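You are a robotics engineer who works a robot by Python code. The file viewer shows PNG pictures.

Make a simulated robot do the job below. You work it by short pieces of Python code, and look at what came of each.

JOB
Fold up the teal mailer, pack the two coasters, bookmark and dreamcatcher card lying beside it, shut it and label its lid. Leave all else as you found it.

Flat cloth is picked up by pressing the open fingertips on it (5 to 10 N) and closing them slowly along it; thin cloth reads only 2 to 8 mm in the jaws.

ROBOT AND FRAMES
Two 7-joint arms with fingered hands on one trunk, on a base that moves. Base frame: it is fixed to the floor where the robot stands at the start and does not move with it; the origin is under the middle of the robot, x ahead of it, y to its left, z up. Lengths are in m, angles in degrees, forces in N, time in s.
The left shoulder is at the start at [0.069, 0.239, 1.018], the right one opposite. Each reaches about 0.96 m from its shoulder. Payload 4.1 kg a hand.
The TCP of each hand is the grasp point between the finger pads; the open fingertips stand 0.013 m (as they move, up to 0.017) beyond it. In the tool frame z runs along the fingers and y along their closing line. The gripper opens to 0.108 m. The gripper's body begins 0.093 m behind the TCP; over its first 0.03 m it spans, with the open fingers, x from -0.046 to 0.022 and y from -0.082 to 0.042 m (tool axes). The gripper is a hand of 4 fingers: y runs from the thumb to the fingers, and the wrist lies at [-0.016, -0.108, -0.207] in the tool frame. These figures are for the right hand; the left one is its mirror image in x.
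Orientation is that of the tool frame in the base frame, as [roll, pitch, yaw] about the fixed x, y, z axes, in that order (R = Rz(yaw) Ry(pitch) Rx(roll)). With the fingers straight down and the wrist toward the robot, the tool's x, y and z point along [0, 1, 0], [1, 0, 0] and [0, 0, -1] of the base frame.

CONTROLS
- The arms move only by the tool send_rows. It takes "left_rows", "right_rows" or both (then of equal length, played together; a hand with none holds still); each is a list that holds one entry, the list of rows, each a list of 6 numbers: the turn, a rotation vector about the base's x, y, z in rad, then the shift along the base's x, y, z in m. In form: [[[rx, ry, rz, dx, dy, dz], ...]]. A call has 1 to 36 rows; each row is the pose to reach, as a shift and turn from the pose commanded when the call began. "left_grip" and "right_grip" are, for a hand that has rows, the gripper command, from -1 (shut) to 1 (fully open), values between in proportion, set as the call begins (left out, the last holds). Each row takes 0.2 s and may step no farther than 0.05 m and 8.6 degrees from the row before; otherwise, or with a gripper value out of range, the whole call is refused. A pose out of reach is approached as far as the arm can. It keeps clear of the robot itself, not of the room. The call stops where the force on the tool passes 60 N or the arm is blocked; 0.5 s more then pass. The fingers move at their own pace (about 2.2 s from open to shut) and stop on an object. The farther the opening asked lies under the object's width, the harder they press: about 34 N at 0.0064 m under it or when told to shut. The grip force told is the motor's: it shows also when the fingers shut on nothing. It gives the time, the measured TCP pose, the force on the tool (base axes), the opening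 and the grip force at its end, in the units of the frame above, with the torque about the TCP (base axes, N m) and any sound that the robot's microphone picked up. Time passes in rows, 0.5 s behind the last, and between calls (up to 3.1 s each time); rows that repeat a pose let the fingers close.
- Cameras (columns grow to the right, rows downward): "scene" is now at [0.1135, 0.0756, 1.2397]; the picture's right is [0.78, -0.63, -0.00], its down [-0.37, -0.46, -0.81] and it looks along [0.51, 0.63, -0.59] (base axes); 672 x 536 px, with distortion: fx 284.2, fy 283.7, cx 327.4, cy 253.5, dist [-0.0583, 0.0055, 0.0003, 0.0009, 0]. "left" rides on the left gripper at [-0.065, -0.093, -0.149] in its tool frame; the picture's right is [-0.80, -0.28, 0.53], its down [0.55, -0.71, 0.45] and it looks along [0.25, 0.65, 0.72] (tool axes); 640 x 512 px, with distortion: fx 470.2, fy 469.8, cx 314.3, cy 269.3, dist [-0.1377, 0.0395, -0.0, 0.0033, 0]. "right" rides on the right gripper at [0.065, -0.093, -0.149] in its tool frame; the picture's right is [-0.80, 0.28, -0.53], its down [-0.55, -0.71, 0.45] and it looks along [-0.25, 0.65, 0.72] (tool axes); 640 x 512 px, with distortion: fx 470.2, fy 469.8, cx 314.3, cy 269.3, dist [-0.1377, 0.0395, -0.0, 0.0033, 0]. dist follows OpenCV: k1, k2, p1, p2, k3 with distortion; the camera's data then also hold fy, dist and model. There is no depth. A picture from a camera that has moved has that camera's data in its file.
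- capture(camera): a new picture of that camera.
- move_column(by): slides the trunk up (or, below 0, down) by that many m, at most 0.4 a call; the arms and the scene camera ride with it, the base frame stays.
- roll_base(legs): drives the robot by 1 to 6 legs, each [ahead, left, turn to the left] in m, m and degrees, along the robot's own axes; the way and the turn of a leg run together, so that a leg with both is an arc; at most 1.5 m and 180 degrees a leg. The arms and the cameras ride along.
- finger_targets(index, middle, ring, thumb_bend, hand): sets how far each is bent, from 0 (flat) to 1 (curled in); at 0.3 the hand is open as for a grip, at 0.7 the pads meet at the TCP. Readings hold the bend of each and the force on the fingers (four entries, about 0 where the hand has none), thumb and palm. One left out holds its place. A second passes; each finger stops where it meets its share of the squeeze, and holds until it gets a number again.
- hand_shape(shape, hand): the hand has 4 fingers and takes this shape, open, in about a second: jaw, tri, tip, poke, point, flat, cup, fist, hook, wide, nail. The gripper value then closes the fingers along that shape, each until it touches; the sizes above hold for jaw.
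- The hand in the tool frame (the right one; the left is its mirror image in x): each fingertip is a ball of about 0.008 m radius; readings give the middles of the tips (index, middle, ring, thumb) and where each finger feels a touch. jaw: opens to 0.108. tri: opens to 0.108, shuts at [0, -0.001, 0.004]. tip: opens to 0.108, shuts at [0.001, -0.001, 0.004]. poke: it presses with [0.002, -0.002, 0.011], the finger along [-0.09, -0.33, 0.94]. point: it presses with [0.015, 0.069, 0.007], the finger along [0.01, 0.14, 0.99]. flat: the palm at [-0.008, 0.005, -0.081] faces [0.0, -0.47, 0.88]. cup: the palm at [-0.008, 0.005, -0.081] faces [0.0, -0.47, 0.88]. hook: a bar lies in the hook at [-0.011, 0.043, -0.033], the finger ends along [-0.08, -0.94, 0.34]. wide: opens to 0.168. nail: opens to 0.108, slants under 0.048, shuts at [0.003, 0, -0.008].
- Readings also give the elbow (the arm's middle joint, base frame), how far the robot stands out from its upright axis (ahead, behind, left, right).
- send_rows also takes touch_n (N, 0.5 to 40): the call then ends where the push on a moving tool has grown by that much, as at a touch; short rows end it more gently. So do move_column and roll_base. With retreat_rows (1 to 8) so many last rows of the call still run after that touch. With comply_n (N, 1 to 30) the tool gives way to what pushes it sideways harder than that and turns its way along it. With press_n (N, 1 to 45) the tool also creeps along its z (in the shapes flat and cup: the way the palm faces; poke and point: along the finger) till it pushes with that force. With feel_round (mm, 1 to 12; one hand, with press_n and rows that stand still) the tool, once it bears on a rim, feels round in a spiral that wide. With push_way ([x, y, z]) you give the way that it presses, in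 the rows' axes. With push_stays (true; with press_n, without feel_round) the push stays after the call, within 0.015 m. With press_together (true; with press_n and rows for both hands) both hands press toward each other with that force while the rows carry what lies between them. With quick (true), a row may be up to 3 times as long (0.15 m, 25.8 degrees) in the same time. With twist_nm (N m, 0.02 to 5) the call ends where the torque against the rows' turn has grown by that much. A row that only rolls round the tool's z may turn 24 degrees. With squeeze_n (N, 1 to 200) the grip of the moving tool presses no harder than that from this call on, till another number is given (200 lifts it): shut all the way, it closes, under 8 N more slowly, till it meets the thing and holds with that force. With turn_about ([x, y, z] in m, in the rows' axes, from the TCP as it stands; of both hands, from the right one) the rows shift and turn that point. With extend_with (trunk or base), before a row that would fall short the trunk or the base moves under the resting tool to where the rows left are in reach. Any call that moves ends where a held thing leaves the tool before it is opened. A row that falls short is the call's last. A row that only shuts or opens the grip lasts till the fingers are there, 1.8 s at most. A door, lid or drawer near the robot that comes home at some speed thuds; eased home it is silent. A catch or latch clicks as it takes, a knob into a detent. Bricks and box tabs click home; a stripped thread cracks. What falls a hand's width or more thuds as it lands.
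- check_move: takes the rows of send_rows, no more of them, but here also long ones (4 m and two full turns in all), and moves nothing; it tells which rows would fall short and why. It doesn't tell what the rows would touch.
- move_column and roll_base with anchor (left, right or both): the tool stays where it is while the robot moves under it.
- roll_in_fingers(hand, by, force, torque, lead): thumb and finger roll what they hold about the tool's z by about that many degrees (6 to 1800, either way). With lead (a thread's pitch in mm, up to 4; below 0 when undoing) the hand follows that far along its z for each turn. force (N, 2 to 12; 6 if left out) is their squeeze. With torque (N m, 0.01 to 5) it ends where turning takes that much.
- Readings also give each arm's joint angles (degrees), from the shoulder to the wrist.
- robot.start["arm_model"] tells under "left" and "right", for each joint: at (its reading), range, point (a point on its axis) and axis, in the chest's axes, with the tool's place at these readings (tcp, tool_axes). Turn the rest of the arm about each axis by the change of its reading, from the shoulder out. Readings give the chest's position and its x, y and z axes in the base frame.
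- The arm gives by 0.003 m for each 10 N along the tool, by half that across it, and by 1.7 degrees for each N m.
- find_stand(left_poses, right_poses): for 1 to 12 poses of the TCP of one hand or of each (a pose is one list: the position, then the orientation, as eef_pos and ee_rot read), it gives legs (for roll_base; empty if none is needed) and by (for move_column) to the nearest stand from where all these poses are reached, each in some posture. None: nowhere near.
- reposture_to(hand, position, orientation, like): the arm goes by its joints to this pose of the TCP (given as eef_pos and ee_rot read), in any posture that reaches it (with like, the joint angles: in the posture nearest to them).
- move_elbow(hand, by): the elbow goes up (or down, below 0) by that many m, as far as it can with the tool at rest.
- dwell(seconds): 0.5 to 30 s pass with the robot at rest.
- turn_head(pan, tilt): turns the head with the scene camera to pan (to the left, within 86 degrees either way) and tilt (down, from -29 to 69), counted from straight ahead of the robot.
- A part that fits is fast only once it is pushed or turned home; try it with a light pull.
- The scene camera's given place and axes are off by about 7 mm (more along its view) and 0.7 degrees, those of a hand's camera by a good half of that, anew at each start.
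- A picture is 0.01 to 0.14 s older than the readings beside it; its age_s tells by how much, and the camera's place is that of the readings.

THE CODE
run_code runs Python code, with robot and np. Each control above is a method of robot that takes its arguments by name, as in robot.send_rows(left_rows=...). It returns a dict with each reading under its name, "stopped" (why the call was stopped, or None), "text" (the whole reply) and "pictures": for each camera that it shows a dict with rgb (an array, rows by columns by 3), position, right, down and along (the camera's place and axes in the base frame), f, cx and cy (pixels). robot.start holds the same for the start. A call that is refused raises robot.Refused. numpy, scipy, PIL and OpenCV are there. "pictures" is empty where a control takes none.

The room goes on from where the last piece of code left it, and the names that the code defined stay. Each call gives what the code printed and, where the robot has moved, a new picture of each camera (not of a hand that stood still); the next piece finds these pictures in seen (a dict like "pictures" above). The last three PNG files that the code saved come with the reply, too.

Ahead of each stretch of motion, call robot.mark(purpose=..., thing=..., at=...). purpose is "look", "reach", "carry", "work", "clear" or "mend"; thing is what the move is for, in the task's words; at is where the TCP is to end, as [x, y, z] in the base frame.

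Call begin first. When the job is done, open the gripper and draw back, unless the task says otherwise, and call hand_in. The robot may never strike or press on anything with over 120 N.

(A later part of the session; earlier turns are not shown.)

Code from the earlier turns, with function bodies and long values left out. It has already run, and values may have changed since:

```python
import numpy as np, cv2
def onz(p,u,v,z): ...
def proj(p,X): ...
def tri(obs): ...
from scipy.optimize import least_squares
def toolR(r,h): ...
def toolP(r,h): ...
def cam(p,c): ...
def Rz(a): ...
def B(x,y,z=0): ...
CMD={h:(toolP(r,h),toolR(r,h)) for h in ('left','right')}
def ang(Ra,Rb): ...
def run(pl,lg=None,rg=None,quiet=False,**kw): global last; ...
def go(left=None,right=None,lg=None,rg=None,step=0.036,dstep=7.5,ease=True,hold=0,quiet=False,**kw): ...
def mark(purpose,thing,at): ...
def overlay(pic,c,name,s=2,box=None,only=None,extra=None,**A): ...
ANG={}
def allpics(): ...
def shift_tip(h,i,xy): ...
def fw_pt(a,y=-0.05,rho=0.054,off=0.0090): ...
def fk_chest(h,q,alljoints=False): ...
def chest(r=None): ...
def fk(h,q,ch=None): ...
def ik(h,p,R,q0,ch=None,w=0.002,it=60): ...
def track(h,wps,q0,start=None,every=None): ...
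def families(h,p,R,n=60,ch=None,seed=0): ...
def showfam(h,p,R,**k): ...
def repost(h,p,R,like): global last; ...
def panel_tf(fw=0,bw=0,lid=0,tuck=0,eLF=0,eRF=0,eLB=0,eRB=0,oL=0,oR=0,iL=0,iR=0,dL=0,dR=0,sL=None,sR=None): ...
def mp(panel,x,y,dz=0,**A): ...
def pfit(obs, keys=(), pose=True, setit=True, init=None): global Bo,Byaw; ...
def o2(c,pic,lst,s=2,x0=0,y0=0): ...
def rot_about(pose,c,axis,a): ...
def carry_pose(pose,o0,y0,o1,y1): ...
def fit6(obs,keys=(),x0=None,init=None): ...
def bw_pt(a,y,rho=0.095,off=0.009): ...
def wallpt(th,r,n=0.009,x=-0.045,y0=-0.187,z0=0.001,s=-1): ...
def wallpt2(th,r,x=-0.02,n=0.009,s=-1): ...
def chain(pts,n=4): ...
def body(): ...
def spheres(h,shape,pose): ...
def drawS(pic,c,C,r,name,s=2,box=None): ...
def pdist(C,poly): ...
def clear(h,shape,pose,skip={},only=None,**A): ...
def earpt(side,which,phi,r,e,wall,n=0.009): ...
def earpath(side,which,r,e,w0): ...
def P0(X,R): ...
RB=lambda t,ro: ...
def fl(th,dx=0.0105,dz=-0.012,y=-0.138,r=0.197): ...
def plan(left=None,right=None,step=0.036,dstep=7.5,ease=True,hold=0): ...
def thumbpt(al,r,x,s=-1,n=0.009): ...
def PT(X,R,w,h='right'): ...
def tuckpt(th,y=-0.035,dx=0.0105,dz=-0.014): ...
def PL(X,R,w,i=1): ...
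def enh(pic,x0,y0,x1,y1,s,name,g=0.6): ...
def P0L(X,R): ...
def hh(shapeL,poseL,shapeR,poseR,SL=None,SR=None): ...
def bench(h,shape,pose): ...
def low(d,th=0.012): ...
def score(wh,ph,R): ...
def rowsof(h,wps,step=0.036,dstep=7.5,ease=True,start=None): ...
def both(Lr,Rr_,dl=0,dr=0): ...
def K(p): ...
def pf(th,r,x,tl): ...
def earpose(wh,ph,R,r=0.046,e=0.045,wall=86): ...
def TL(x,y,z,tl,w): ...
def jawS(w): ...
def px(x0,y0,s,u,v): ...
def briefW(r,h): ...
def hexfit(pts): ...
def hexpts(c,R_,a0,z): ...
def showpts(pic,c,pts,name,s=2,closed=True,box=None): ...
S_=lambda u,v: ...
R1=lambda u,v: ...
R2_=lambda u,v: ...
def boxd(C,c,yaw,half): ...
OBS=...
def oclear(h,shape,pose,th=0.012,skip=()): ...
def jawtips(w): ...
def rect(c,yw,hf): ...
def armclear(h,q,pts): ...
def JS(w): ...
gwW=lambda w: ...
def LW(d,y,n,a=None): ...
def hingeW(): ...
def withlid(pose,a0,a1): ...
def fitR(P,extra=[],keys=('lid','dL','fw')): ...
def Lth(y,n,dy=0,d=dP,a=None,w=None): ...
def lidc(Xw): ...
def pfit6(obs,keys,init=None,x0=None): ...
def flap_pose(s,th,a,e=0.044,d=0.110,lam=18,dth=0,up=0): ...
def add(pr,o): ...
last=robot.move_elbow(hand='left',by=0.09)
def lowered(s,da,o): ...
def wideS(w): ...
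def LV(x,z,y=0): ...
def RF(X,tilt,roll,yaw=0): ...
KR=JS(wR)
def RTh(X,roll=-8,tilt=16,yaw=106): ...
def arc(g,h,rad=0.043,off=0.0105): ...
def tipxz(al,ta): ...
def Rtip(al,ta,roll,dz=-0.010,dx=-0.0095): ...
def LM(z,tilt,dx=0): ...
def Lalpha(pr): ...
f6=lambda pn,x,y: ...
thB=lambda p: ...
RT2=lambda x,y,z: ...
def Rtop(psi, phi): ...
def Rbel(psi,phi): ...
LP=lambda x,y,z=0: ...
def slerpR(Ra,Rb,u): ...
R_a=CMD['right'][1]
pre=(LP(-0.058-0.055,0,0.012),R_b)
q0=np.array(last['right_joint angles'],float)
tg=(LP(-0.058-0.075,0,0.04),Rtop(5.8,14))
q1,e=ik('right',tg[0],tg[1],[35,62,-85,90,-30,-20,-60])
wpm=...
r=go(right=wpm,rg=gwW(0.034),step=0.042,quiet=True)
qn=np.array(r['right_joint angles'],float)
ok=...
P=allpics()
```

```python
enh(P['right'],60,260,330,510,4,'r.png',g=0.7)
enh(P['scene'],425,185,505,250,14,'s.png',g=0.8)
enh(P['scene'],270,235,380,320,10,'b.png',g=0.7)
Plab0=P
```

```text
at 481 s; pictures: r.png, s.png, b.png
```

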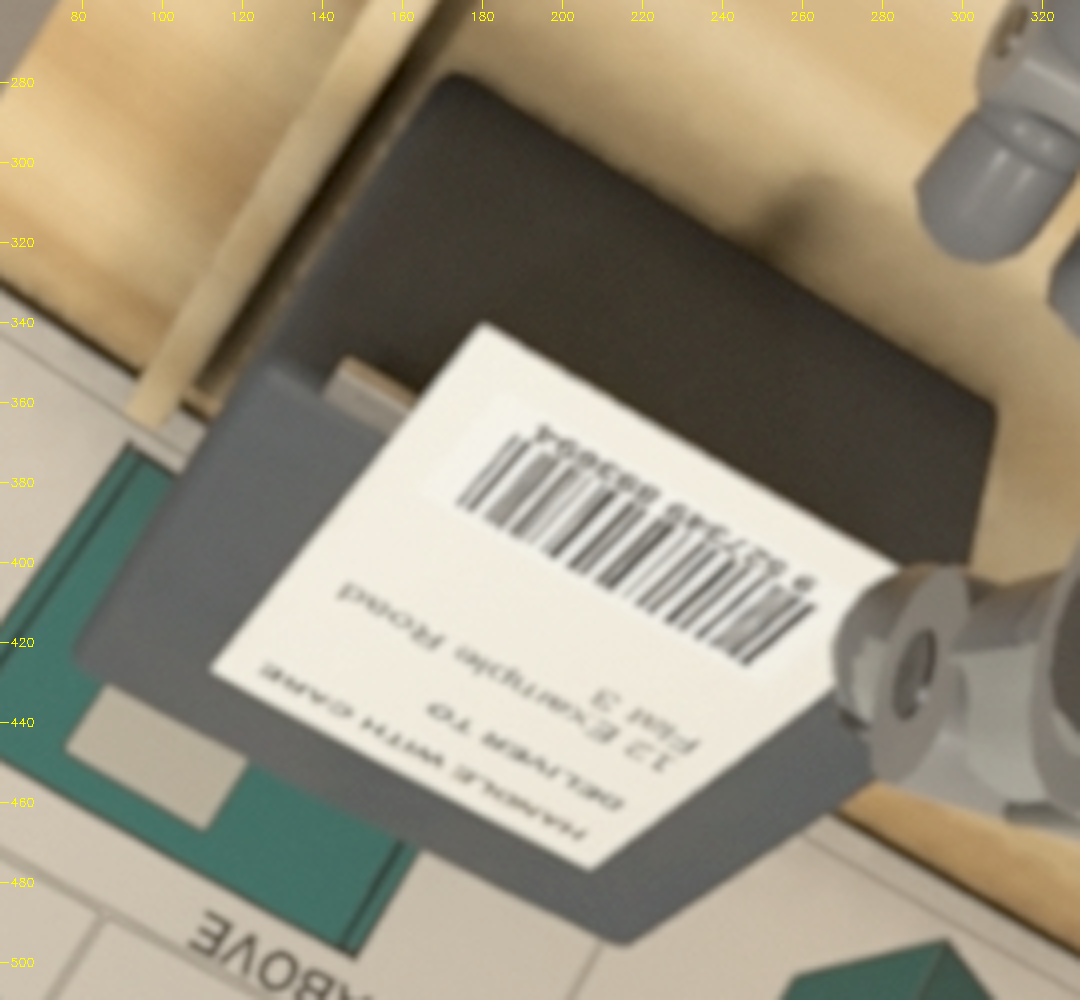

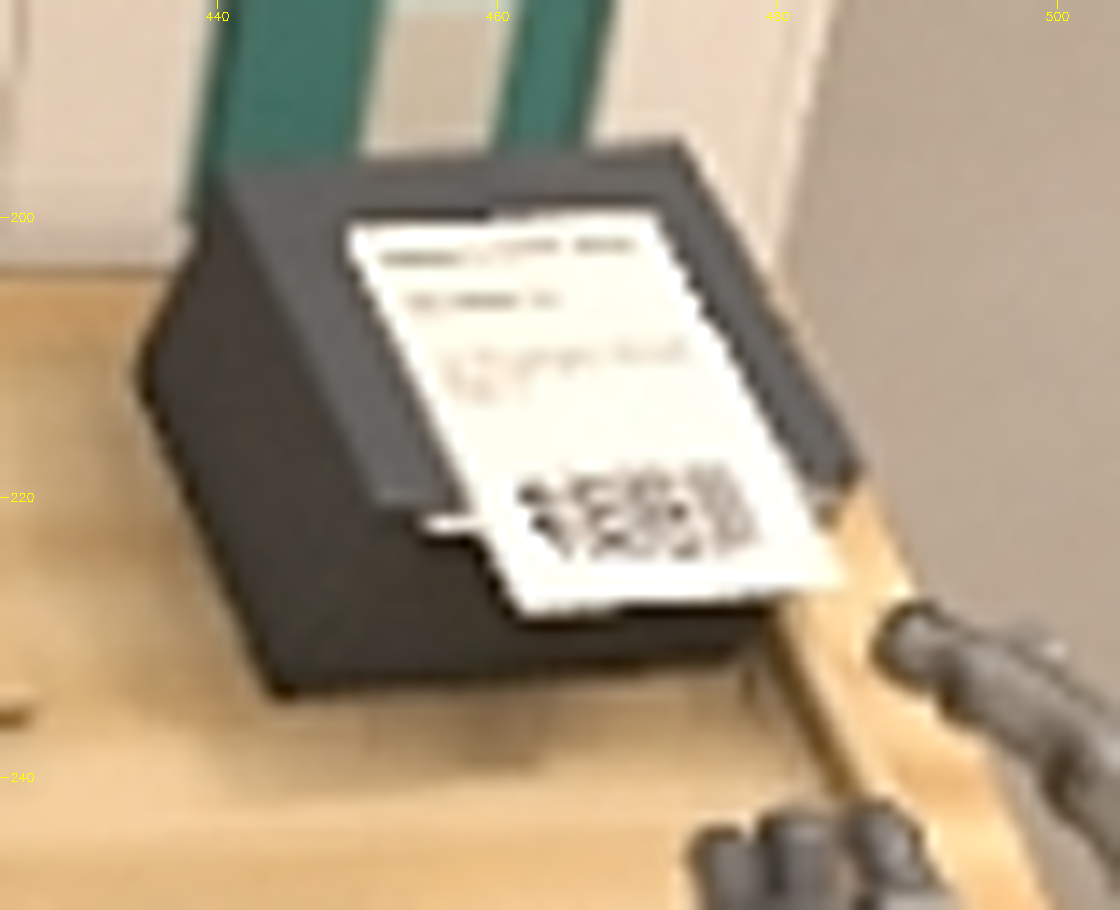

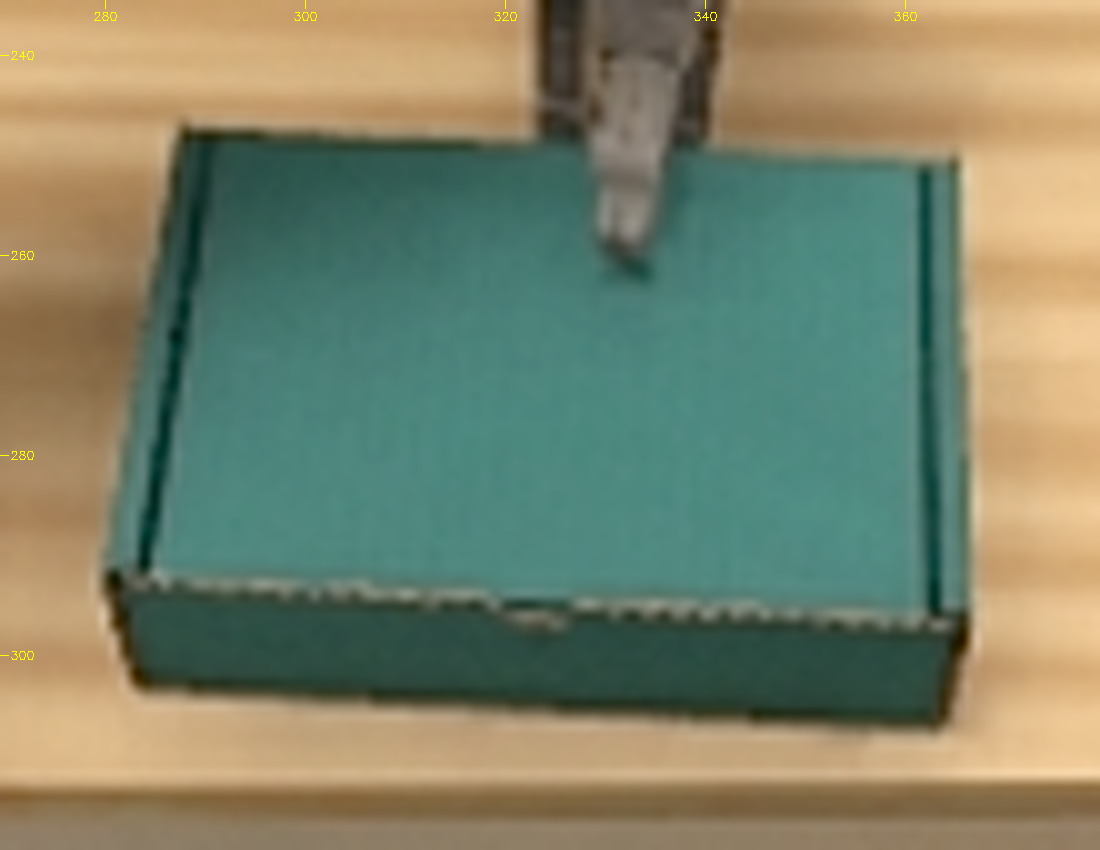

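```python
cr=cam(P['right'],'right'); cs=cam(P['scene'],'scene')
ur=lambda u,v:(cr,60+u/4-.5,260+v/4-.5); us=lambda u,v:(cs,425+u/14-.5,185+v/14-.5)
for n,a,b in [('FR',(483,322),(845,582)),('BR',(209,668),(655,212)),('BL',(591,871),(346,227))]:
    print(n,tri([ur(*a),us(*b)]),[onz(*ur(*a),z).round(4) for z in (0.878,0.882,0.886)])
print('FL scene',onz(*us(525,614),0.882).round(4))
print('front edge pt',onz(*ur(895,566),0.882).round(4))
print('bar front right',onz(*ur(345,355),0.880).round(4),'bar back',onz(*ur(322,397),0.881).round(4),'scene bar left',onz(*us(425,530),0.881).round(4))
print('printer foot',onz(*ur(455,70),0.808).round(4),onz(*ur(998,405),0.808).round(4),'top corner',onz(*ur(268,362),0.881).round(4))
print(cr['position'])
# single-camera fit of a level 0.116 x 0.076 rectangle
def f(x):
    c=x[:3];Rl=Rz(x[3]);a,b=x[4],x[5];o=[]
    for (sx,sy),(u,v) in [((-1,-1),(483,322)),((1,-1),(209,668)),((1,1),(591,871))]:
        o+=list(proj(cr,(c+Rl@np.array([sx*a,sy*b,0]))[None])[0]-np.array(ur(u,v)[1:]))
    for (sx,sy),(u,v) in [((-1,-1),(845,582)),((1,-1),(655,212)),((1,1),(346,227)),((-1,1),(525,614))]:
        o+=list(proj(cs,(c+Rl@np.array([sx*a,sy*b,0]))[None])[0]-np.array(us(u,v)[1:]))
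    return np.array(o)
s=least_squares(f,[0.754,0.008,0.882,5.8,0.058,0.038]); print(s.x.round(4),s.fun.round(1))
print(last['right_fingertips'] if 'right_fingertips' in last else [k for k in last if 'right' in k])
```

```text
FR (array([ 0.7048, -0.038 ,  0.8781]), array([0.0013, 0.0013])) [array([ 0.707 , -0.0379,  0.878 ]), array([ 0.7023, -0.039 ,  0.882 ]), array([ 0.6977, -0.0401,  0.886 ])]
BR (array([ 0.8182, -0.0268,  0.8808]), array([0.0018, 0.0018])) [array([ 0.8268, -0.026 ,  0.878 ]), array([ 0.8194, -0.0274,  0.882 ]), array([ 0.812 , -0.0287,  0.886 ])]
BL (array([0.8103, 0.0509, 0.8812]), array([0.0014, 0.0014])) [array([0.8189, 0.0539, 0.878 ]), array([0.8117, 0.0507, 0.882 ]), array([0.8044, 0.0475, 0.886 ])]
FL scene [0.6892 0.0412 0.882 ]
front edge pt [0.6955 0.029  0.882 ]
bar front right [ 0.7276 -0.0488  0.88  ] bar back [ 0.7374 -0.0471  0.881 ] scene bar left [0.714  0.0569 0.881 ]
printer foot [ 0.7388 -0.056   0.808 ] [0.7256 0.0604 0.808 ] top corner [ 0.7378 -0.0563  0.881 ]
[ 0.5059 -0.0841  1.0507]
[0.7576 0.0061 0.8814 5.7116 0.059  0.0393] [ 0.2 -0.2  0.3 -0.1  0.2 -0.2  1.1 -0.6  0.3 -1.  -0.  -0.9  0.  -1.3]
[[0.0091, 0.0251, 0.0039], [-0.01, 0.0247, 0.0034], [-0.0267, 0.0251, 0.0013], [-0.0015, -0.0255, 0.0032]]
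at 481 s; pictures: none, as the robot has not moved
```

```python
Lc=np.array([0.7576,0.0061,0.883]); Lyaw=5.7
OBS['label']=(tuple(Lc),Lyaw,(0.059,0.039,0.0006))
OBS['printer']=(tuple(LP(0.03,0.0,0)*[1,1,0]+[0,0,0.845]),Lyaw,(0.055,0.059,0.037))
OBS['bar']=(tuple(LP(-0.03,0,-0.002)),Lyaw,(0.0055,0.052,0.001))
Rg=Rtop(5.7,6)
gr=(LP(-0.0515,0,0.0005),Rg)
p1=(LP(-0.086,0,0.003),Rg)
wps=[(LP(-0.112,0,0.016),Rtop(5.7,9)),p1]
for p in rowsof('right',wps,step=0.016)+[gr]: print(p[0].round(3),oclear('right',JS(0.028),p,th=0.02))
mark('reach','label',gr[0])
r=go(right=wps,rg=gwW(0.028),step=0.016,quiet=True); briefW(r,'right')
P=allpics()
showpts(P['right'],'right',[rect(*OBS['label']),rect(*OBS['bar'])],'r.png',s=3,box=(40,200,400,512))
```

```text
[ 0.627 -0.005  0.916] {}
[ 0.638 -0.005  0.905] {}
[ 0.651 -0.005  0.896] {}
[ 0.665 -0.003  0.889] {}
[ 0.672 -0.002  0.886] {'stick': (0.0153, 7)}
[0.706 0.001 0.884] {'label': (0.0123, 24), 'printer': (0.0168, 0), 'floor': (0.0184, 7), 'stick': (0.0119, 19), 'bar': (0.0152, 0)}
t 482.7 stopped: None | heard None
right W [ 0.672  -0.0036  0.8851] F [ 0.7 -0.2  0.5] w 0.0295 gf 0.0 ff [0.0, 0.0, 0.0, 0.0, 0.1, 0.1] err [-0.1 -1.2 -0.9] 0.3 q [36.7, 69.5, -86.2, 85.8, -27.0, -18.8, -60.4]
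  tips [[0.6746, -0.0133, 0.8618], [0.6725, 0.0061, 0.863], [0.6683, 0.0232, 0.8635], [0.6772, -0.0022, 0.9064]]
  touch []
at 483 s; pictures: scene, right, r.png
```

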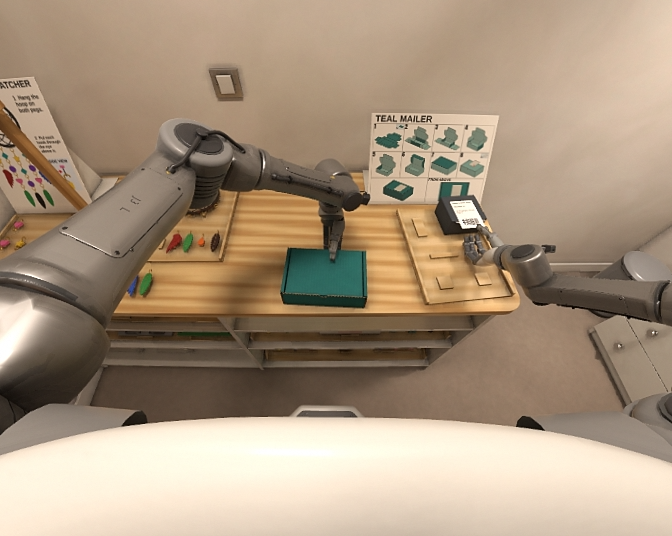

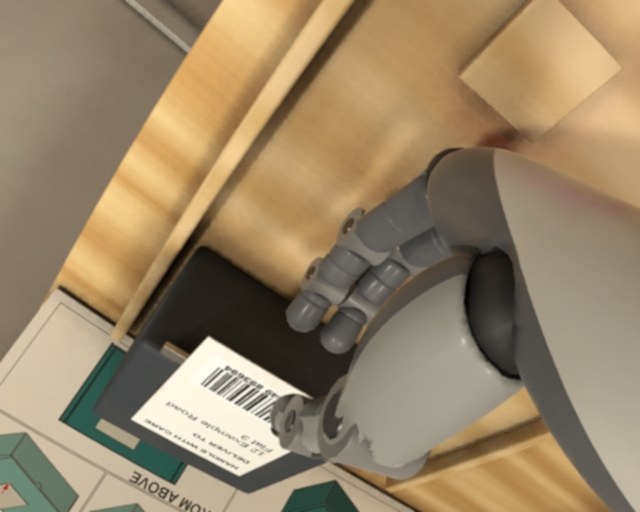

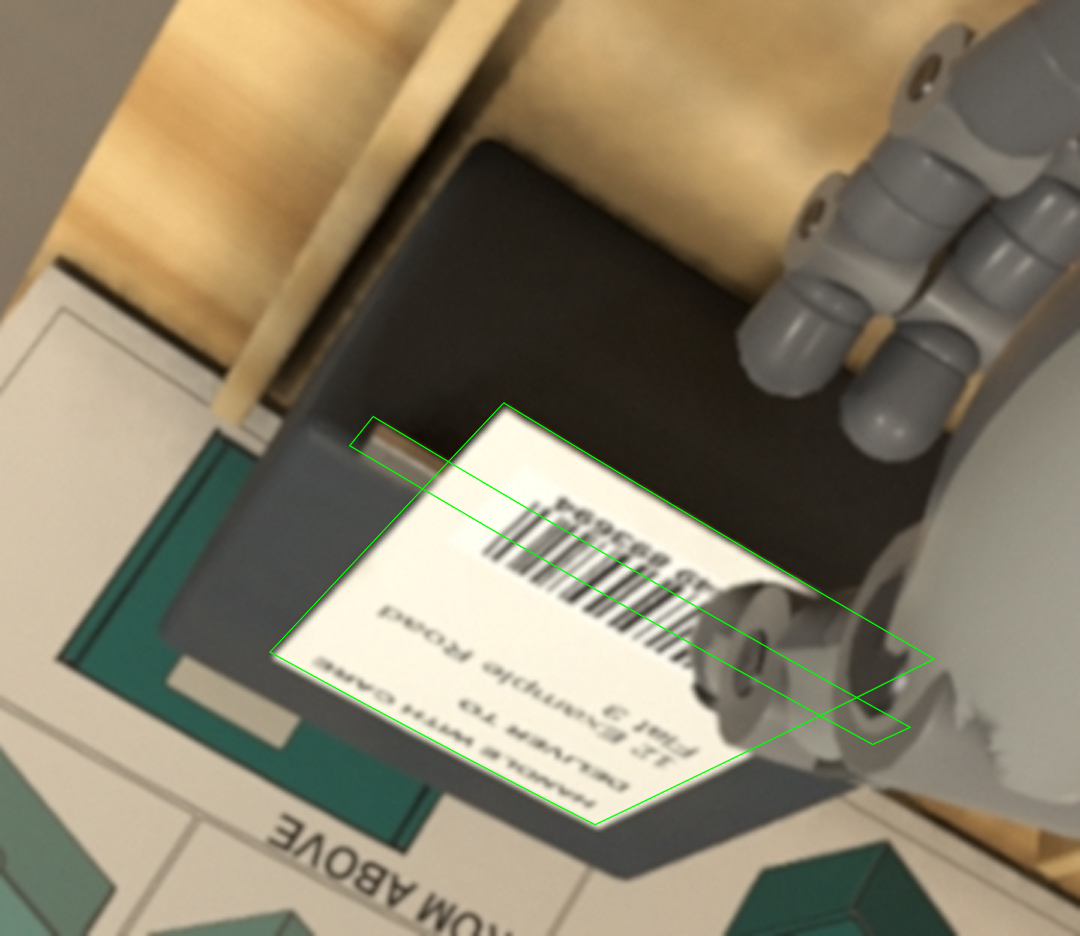

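```python
gr=(LP(-0.050,0.001,0.001),Rg)
r=go(right=[gr],step=0.013,quiet=True); briefW(r,'right')
if np.abs(r['right_finger forces']).max()<0.6:
    r=run({'right':[gr]*4},rg=-1,squeeze_n=10,quiet=True); briefW(r,'right')
P=allpics()
showpts(P['right'],'right',[rect(*OBS['label']),rect(*OBS['bar'])],'r.png',s=3,box=(40,200,400,512))
enh(P['scene'],425,185,505,250,14,'s.png',g=0.8)
```

```text
t 483.9 stopped: None | heard None
right W [0.709  0.0021 0.8831] F [0.2 1.1 0.4] w 0.0295 gf 0.0 ff [0.0, 0.0, 0.0, 0.1, 0.1, 0.1] err [ 1.2  0.  -0.9] 0.3 q [40.6, 65.8, -88.1, 79.9, -23.7, -16.3, -61.6]
  tips [[0.7116, -0.0075, 0.8598], [0.7095, 0.0119, 0.861], [0.7054, 0.029, 0.8615], [0.7142, 0.0036, 0.9044]]
  touch []
t 486.4 stopped: None | heard None
right W [0.7087 0.002  0.8825] F [-2.9 -0.4  0. ] w 0.0 gf 10.1 ff [5.4, 9.4, 0.0, 0.0, 8.8, 0.0] err [ 1.  -0.1 -1.5] 0.5 q [40.6, 65.9, -88.3, 80.0, -23.6, -16.4, -61.7]
  tips [[0.7144, -0.006, 0.8784], [0.7114, 0.0125, 0.8775], [0.7075, 0.0294, 0.8821], [0.7128, 0.0013, 0.8901]]
  touch [[0.7138, -0.0063, 0.885], [0.7158, 0.013, 0.8815], None, [0.7125, 0.0011, 0.8844]]
at 486 s; pictures: scene, right, r.png, s.png
```

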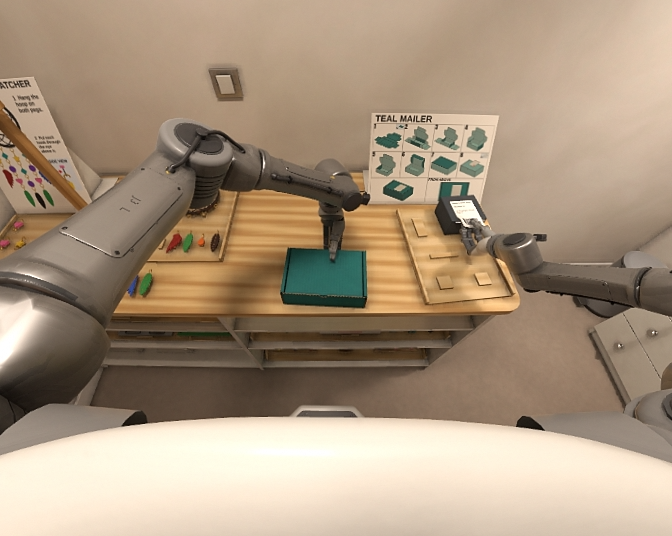

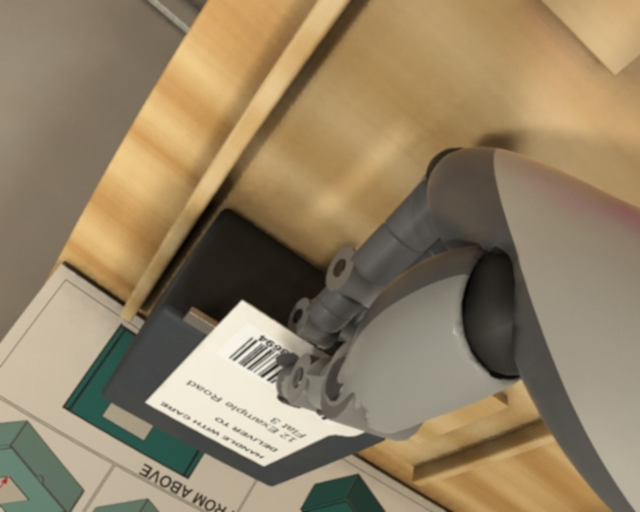

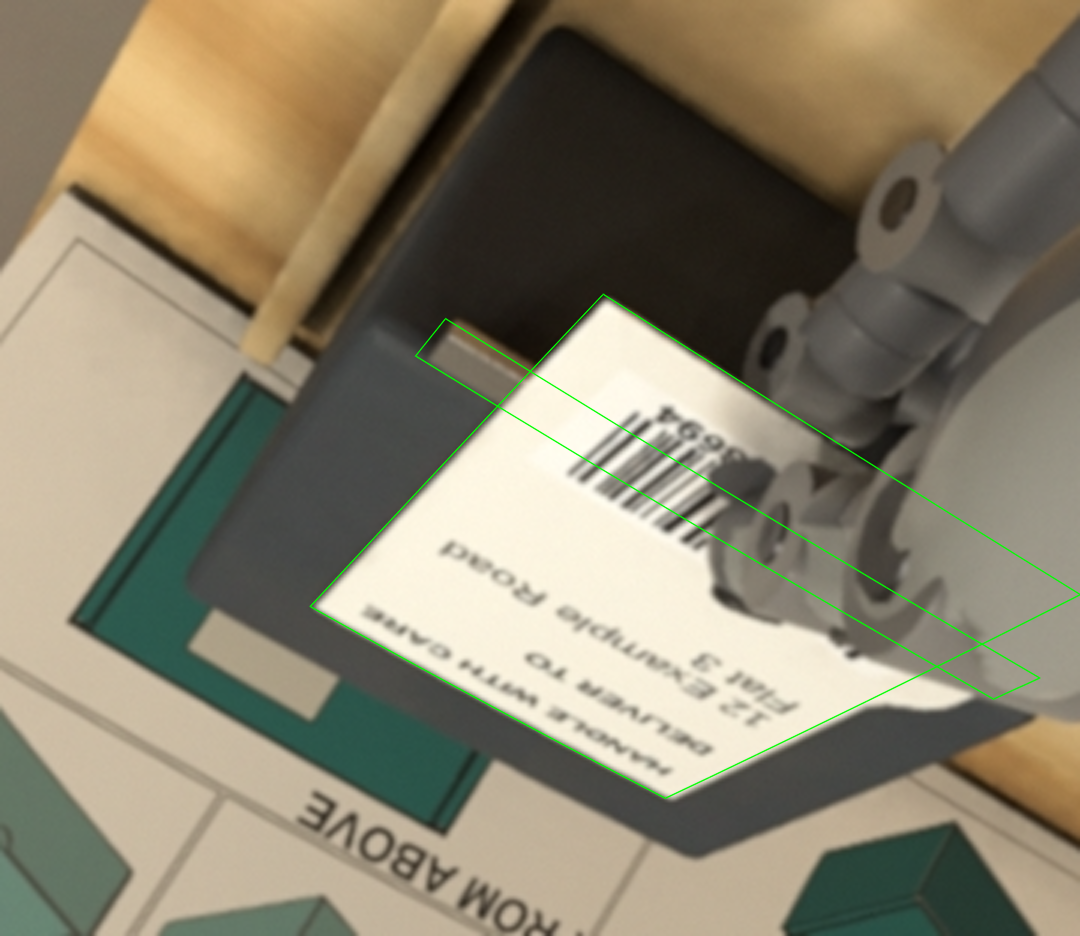

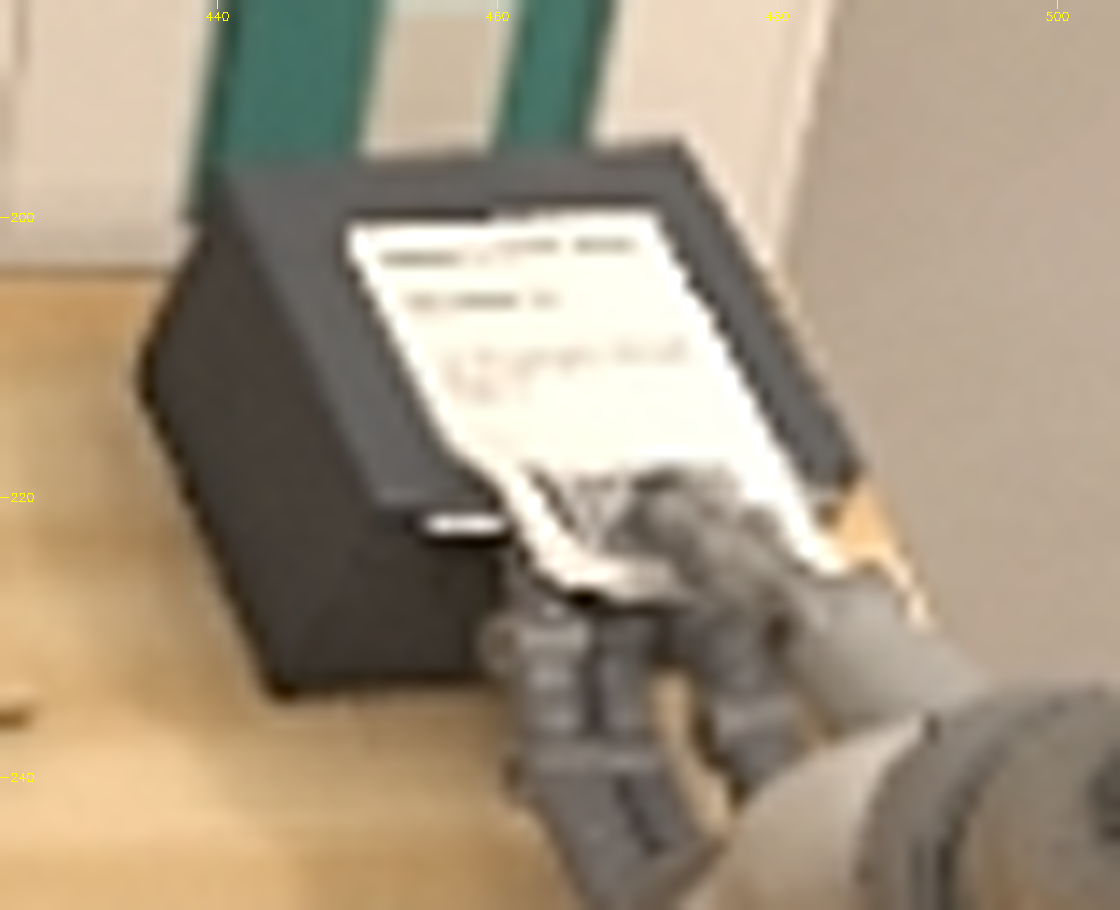

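```python
wps=[(LP(-0.051,0.001,0.008),Rtop(5.7,8)),(LP(-0.045,0.001,0.028),Rtop(5.7,14)),(LP(-0.036,0.001,0.055),Rtop(5.7,20))]
for p in rowsof('right',wps,step=0.008,ease=False): print(p[0].round(3),oclear('right',JS(0.0),p,th=0.012,skip=('label',)))
mark('work','label',wps[-1][0])
r=go(right=wps,step=0.008,ease=False,touch_n=7,quiet=True); briefW(r,'right')
P=allpics()
showpts(P['right'],'right',[rect(*OBS['label']),rect(*OBS['bar'])],'r.png',s=3,box=(0,150,400,512))
enh(P['scene'],425,170,515,250,12,'s.png',g=0.8)
```

```text
[0.707 0.002 0.891] {'bar': (0.0046, 12)}
[0.708 0.002 0.898] {'bar': (0.0061, 12)}
[0.71  0.002 0.905] {'bar': (0.009, 13)}
[0.713 0.003 0.911] {'bar': (0.0119, 13)}
[0.715 0.003 0.918] {}
[0.717 0.003 0.925] {}
[0.719 0.003 0.931] {}
[0.722 0.004 0.938] {}
t 487.6 stopped: stopped in row 3 (right hand): the force on the tool changed by as much as was asked; the commanded pose now lies on the row's line, as far along as the tool got | heard None
right W [0.706  0.0024 0.8912] F [0.  0.1 0.1] w 0.0 gf 10.6 ff [5.9, 4.5, 0.0, 0.0, 9.9, 0.0] err [0. 0. 0.] 0.0 q [46.6, 67.6, -95.9, 83.0, -17.2, -17.0, -63.2]
  tips [[0.7114, -0.0056, 0.8869], [0.7075, 0.0123, 0.8865], [0.7047, 0.0297, 0.8908], [0.7104, 0.0017, 0.8986]]
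  touch [[0.7108, -0.0064, 0.892], [0.7087, 0.0131, 0.8925], None, [0.7104, 0.0012, 0.8921]]
at 488 s; pictures: scene, right, r.png, s.png
```

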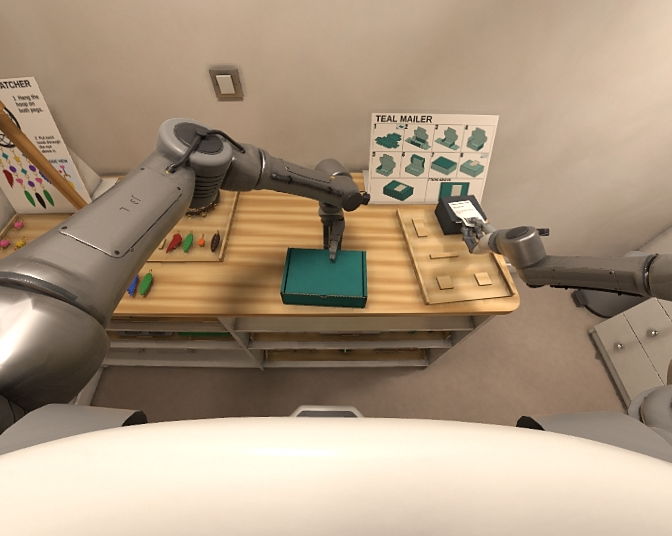

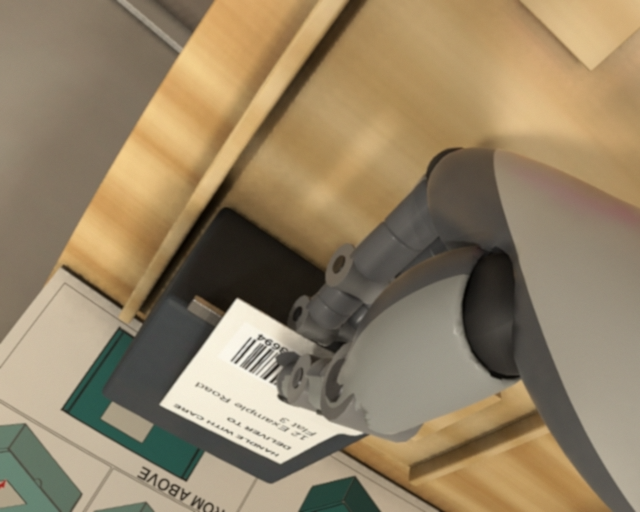

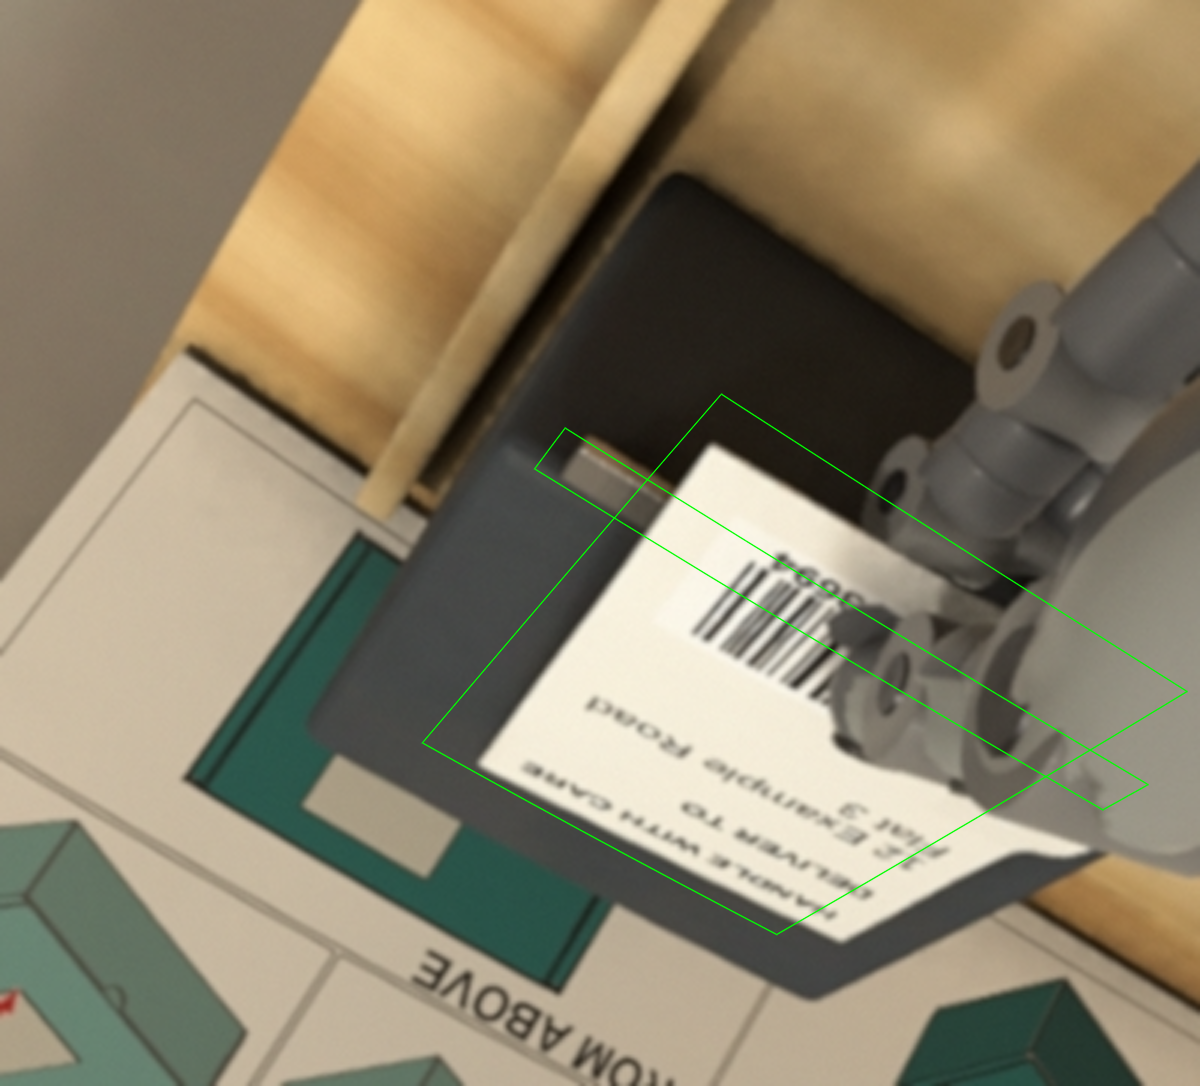

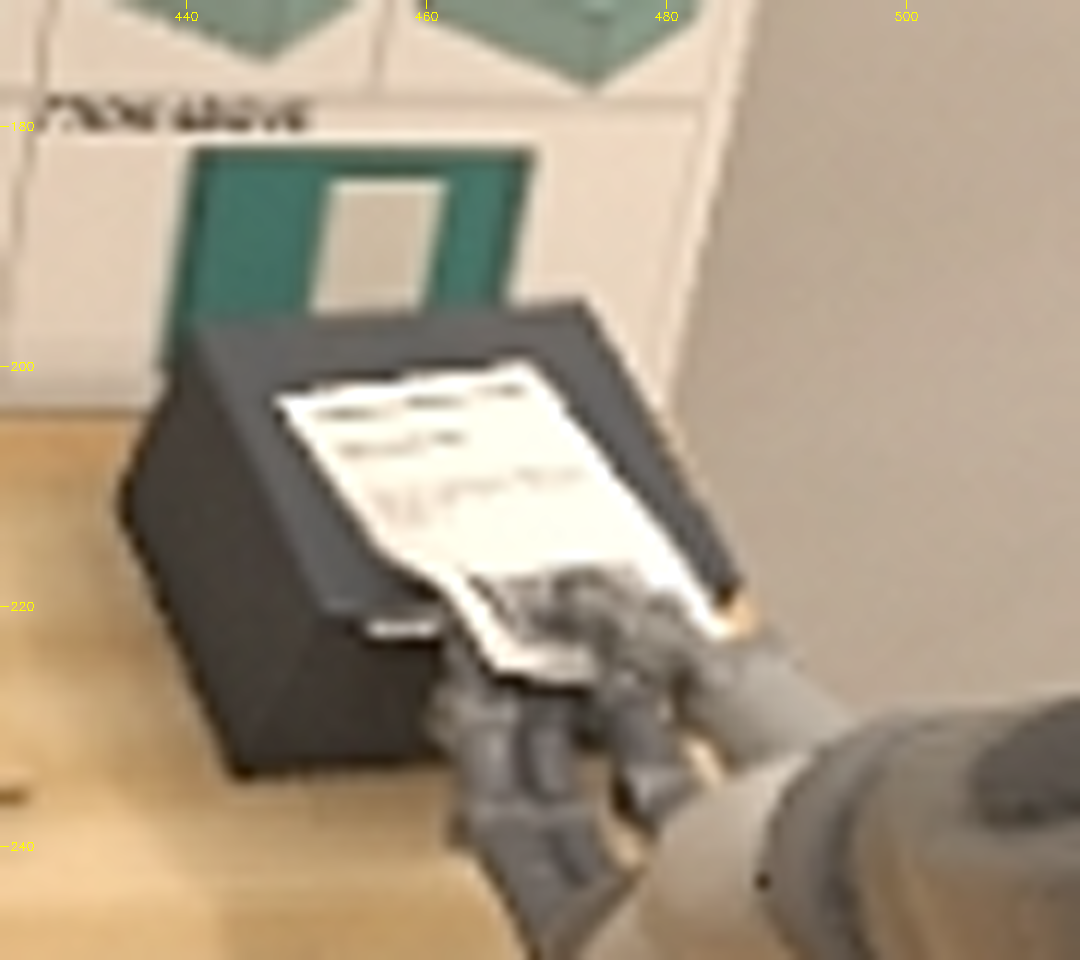

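```python
wps=[(LP(-0.053,0.002,0.03),Rtop(5.7,7)),(LP(-0.07,0.012,0.062),Rtop(4,5))]
mark('carry','label',B(-0.048,-0.018,0.1))
r=go(right=wps,step=0.014,quiet=True); briefW(r,'right')
P=allpics()
enh(P['right'],60,220,400,512,3,'r.png',g=0.9)
enh(P['scene'],425,170,525,250,11,'s.png',g=0.8)
```

```text
t 489.3 stopped: None | heard None
right W [0.6866 0.0098 0.9438] F [ 0.4  0.6 -0.5] w 0.0 gf 9.9 ff [5.7, 4.6, 0.0, 0.0, 10.2, 0.0] err [-0.1 -1.3 -1.2] 1.1 q [48.9, 73.9, -97.2, 95.3, -16.5, -25.4, -62.6]
  tips [[0.692, 0.0015, 0.9398], [0.6901, 0.0199, 0.9388], [0.6865, 0.0371, 0.9434], [0.6912, 0.0092, 0.9518]]
  touch [[0.6914, 0.001, 0.9448], [0.6905, 0.0204, 0.945], None, [0.6901, 0.0093, 0.9455]]
at 489 s; pictures: scene, right, r.png, s.png
```

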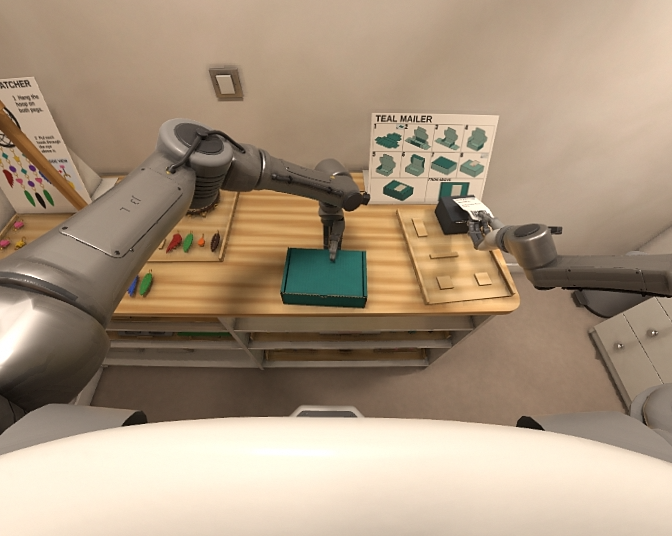

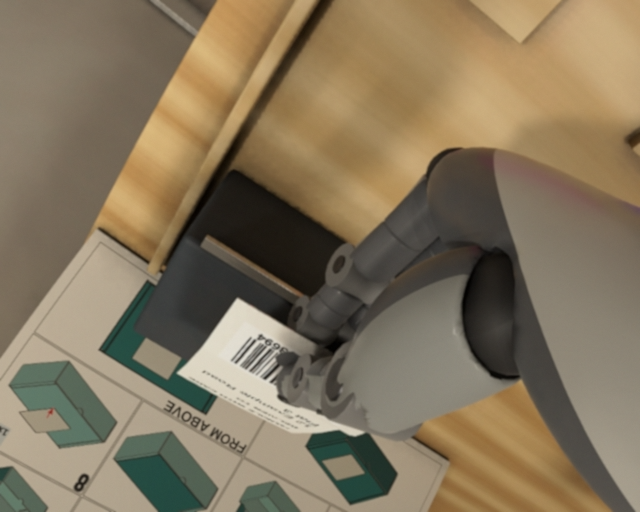

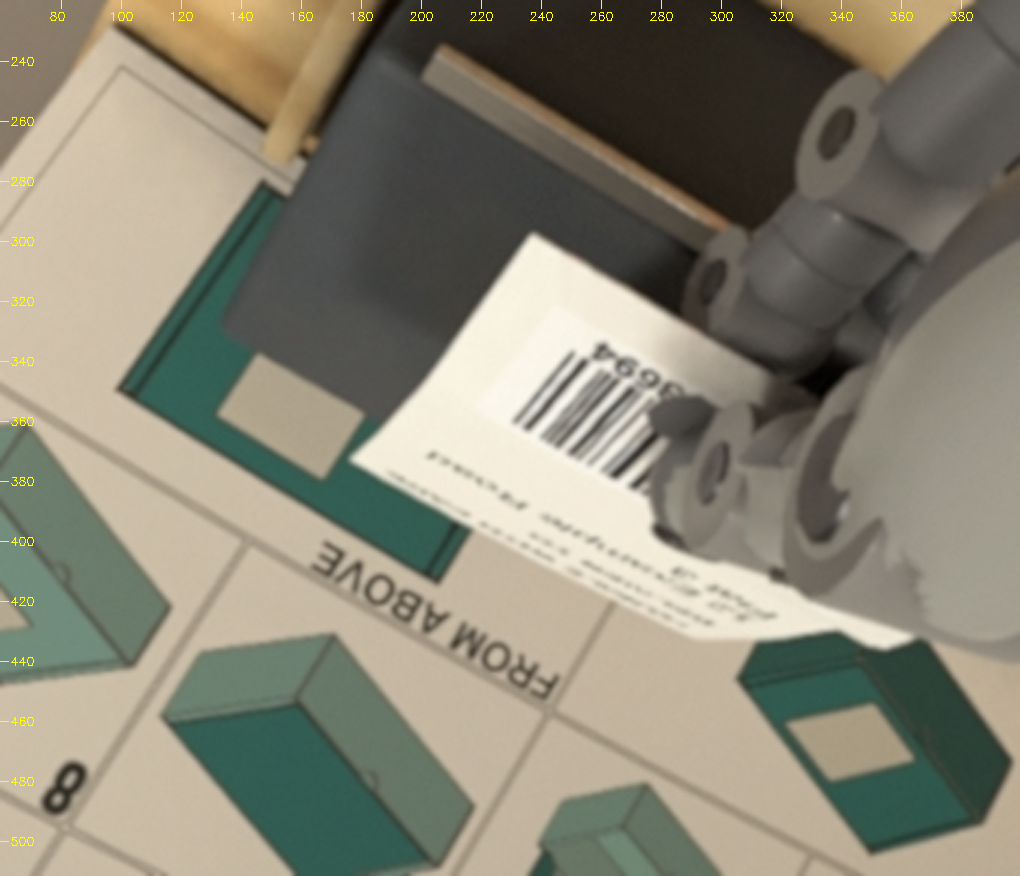

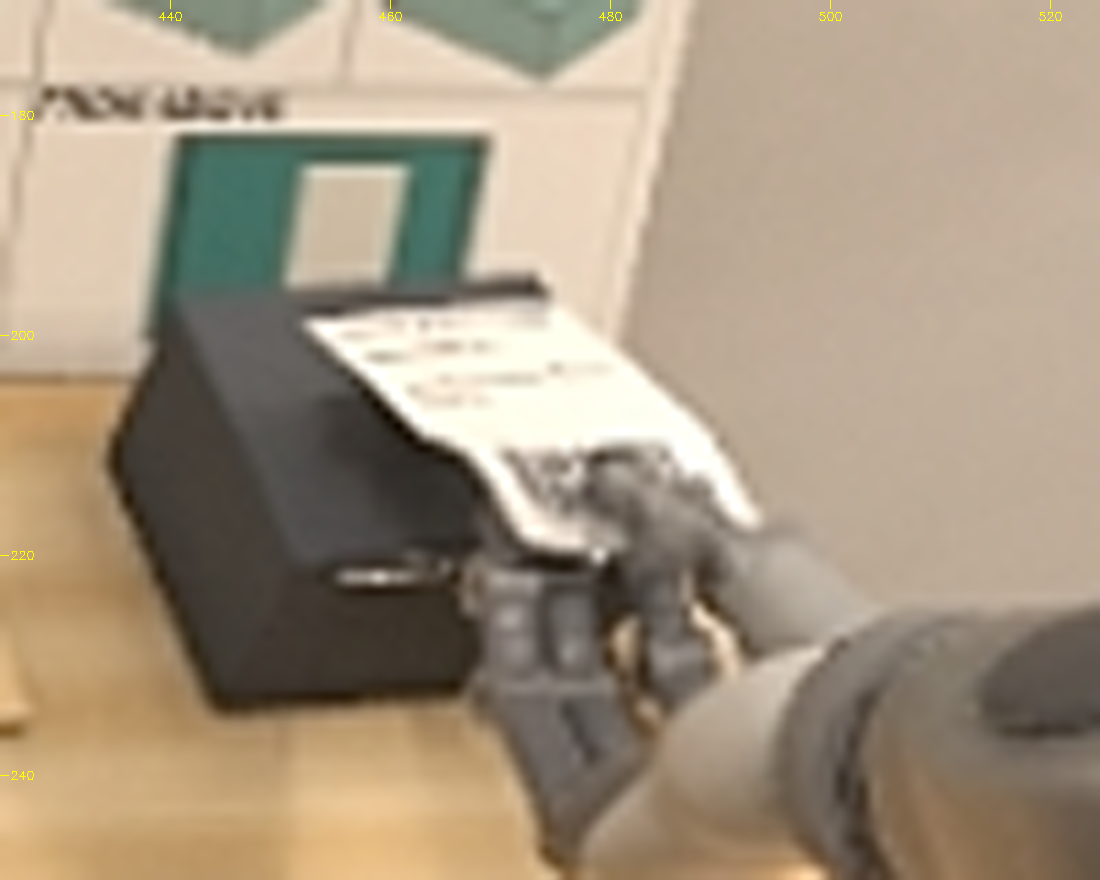

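```python
cr=cam(P['right'],'right'); cs=cam(P['scene'],'scene')
ur=lambda u,v:(cr,60+u/3-.5,220+v/3-.5); us=lambda u,v:(cs,425+u/11-.5,170+v/11-.5)
Rt,pt=toolR(last,'right'),toolP(last,'right')
LC={}
for n,a,b in [('FR',(533,232),(762,524)),('midR',(420,385),(700,425)),('BR',(348,460),(553,300)),('BL',(697,638),(303,320))]:
    X,e=tri([ur(*a),us(*b)]); LC[n]=(X-pt)@Rt; print(n,X,e,'tool',LC[n].round(4))
# box pose from the scene picture
obs=o2('scene',Plab0['scene'],[('oL',(0.076,0.1835),(180,125)),('oR',(0.076,-0.1835),(960,158)),('oL',(-0.076,0.1835),(103,570)),('oR',(-0.076,-0.1835),(970,610)),('base',(-0.076,0.114),(136,688)),('base',(-0.076,-0.114),(945,728))],10,270,235)
pfit(obs,keys=(),setit=False)
A_=dict(ANG)
overlay(P['scene'],'scene','s.png',8,(265,225,385,320),only=['base','fw','lid','oL','oR'],**A_)
overlay(P['left'],'left','l.png',2,None,only=['base','bw','lid','oL','oR'],**A_)
```

```text
FR [ 0.6857 -0.0301  0.9392] [0.0002 0.0002] tool [ 0.0397  0.005  -0.003 ]
midR [ 0.722  -0.0249  0.9417] [0.0024 0.0024] tool [ 0.0369 -0.0014  0.0331]
BR [ 0.7923 -0.0146  0.9196] [0.0024 0.0024] tool [0.0311 0.0131 0.1059]
BL [0.7811 0.0625 0.9198] [0.0018 0.0018] tool [-0.0465  0.0134  0.0997]
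pfit [ 0.5428  0.4588 -2.4466] {} res [-0.1 -2.1 -0.5  0.4 -1.9  0.6 -0.6  1.2 -0.1  0.2  1.6 -0.1 -0.1  0.5  0.   0.3  0.6  0. ]
at 489 s; pictures: s.png, l.png
```

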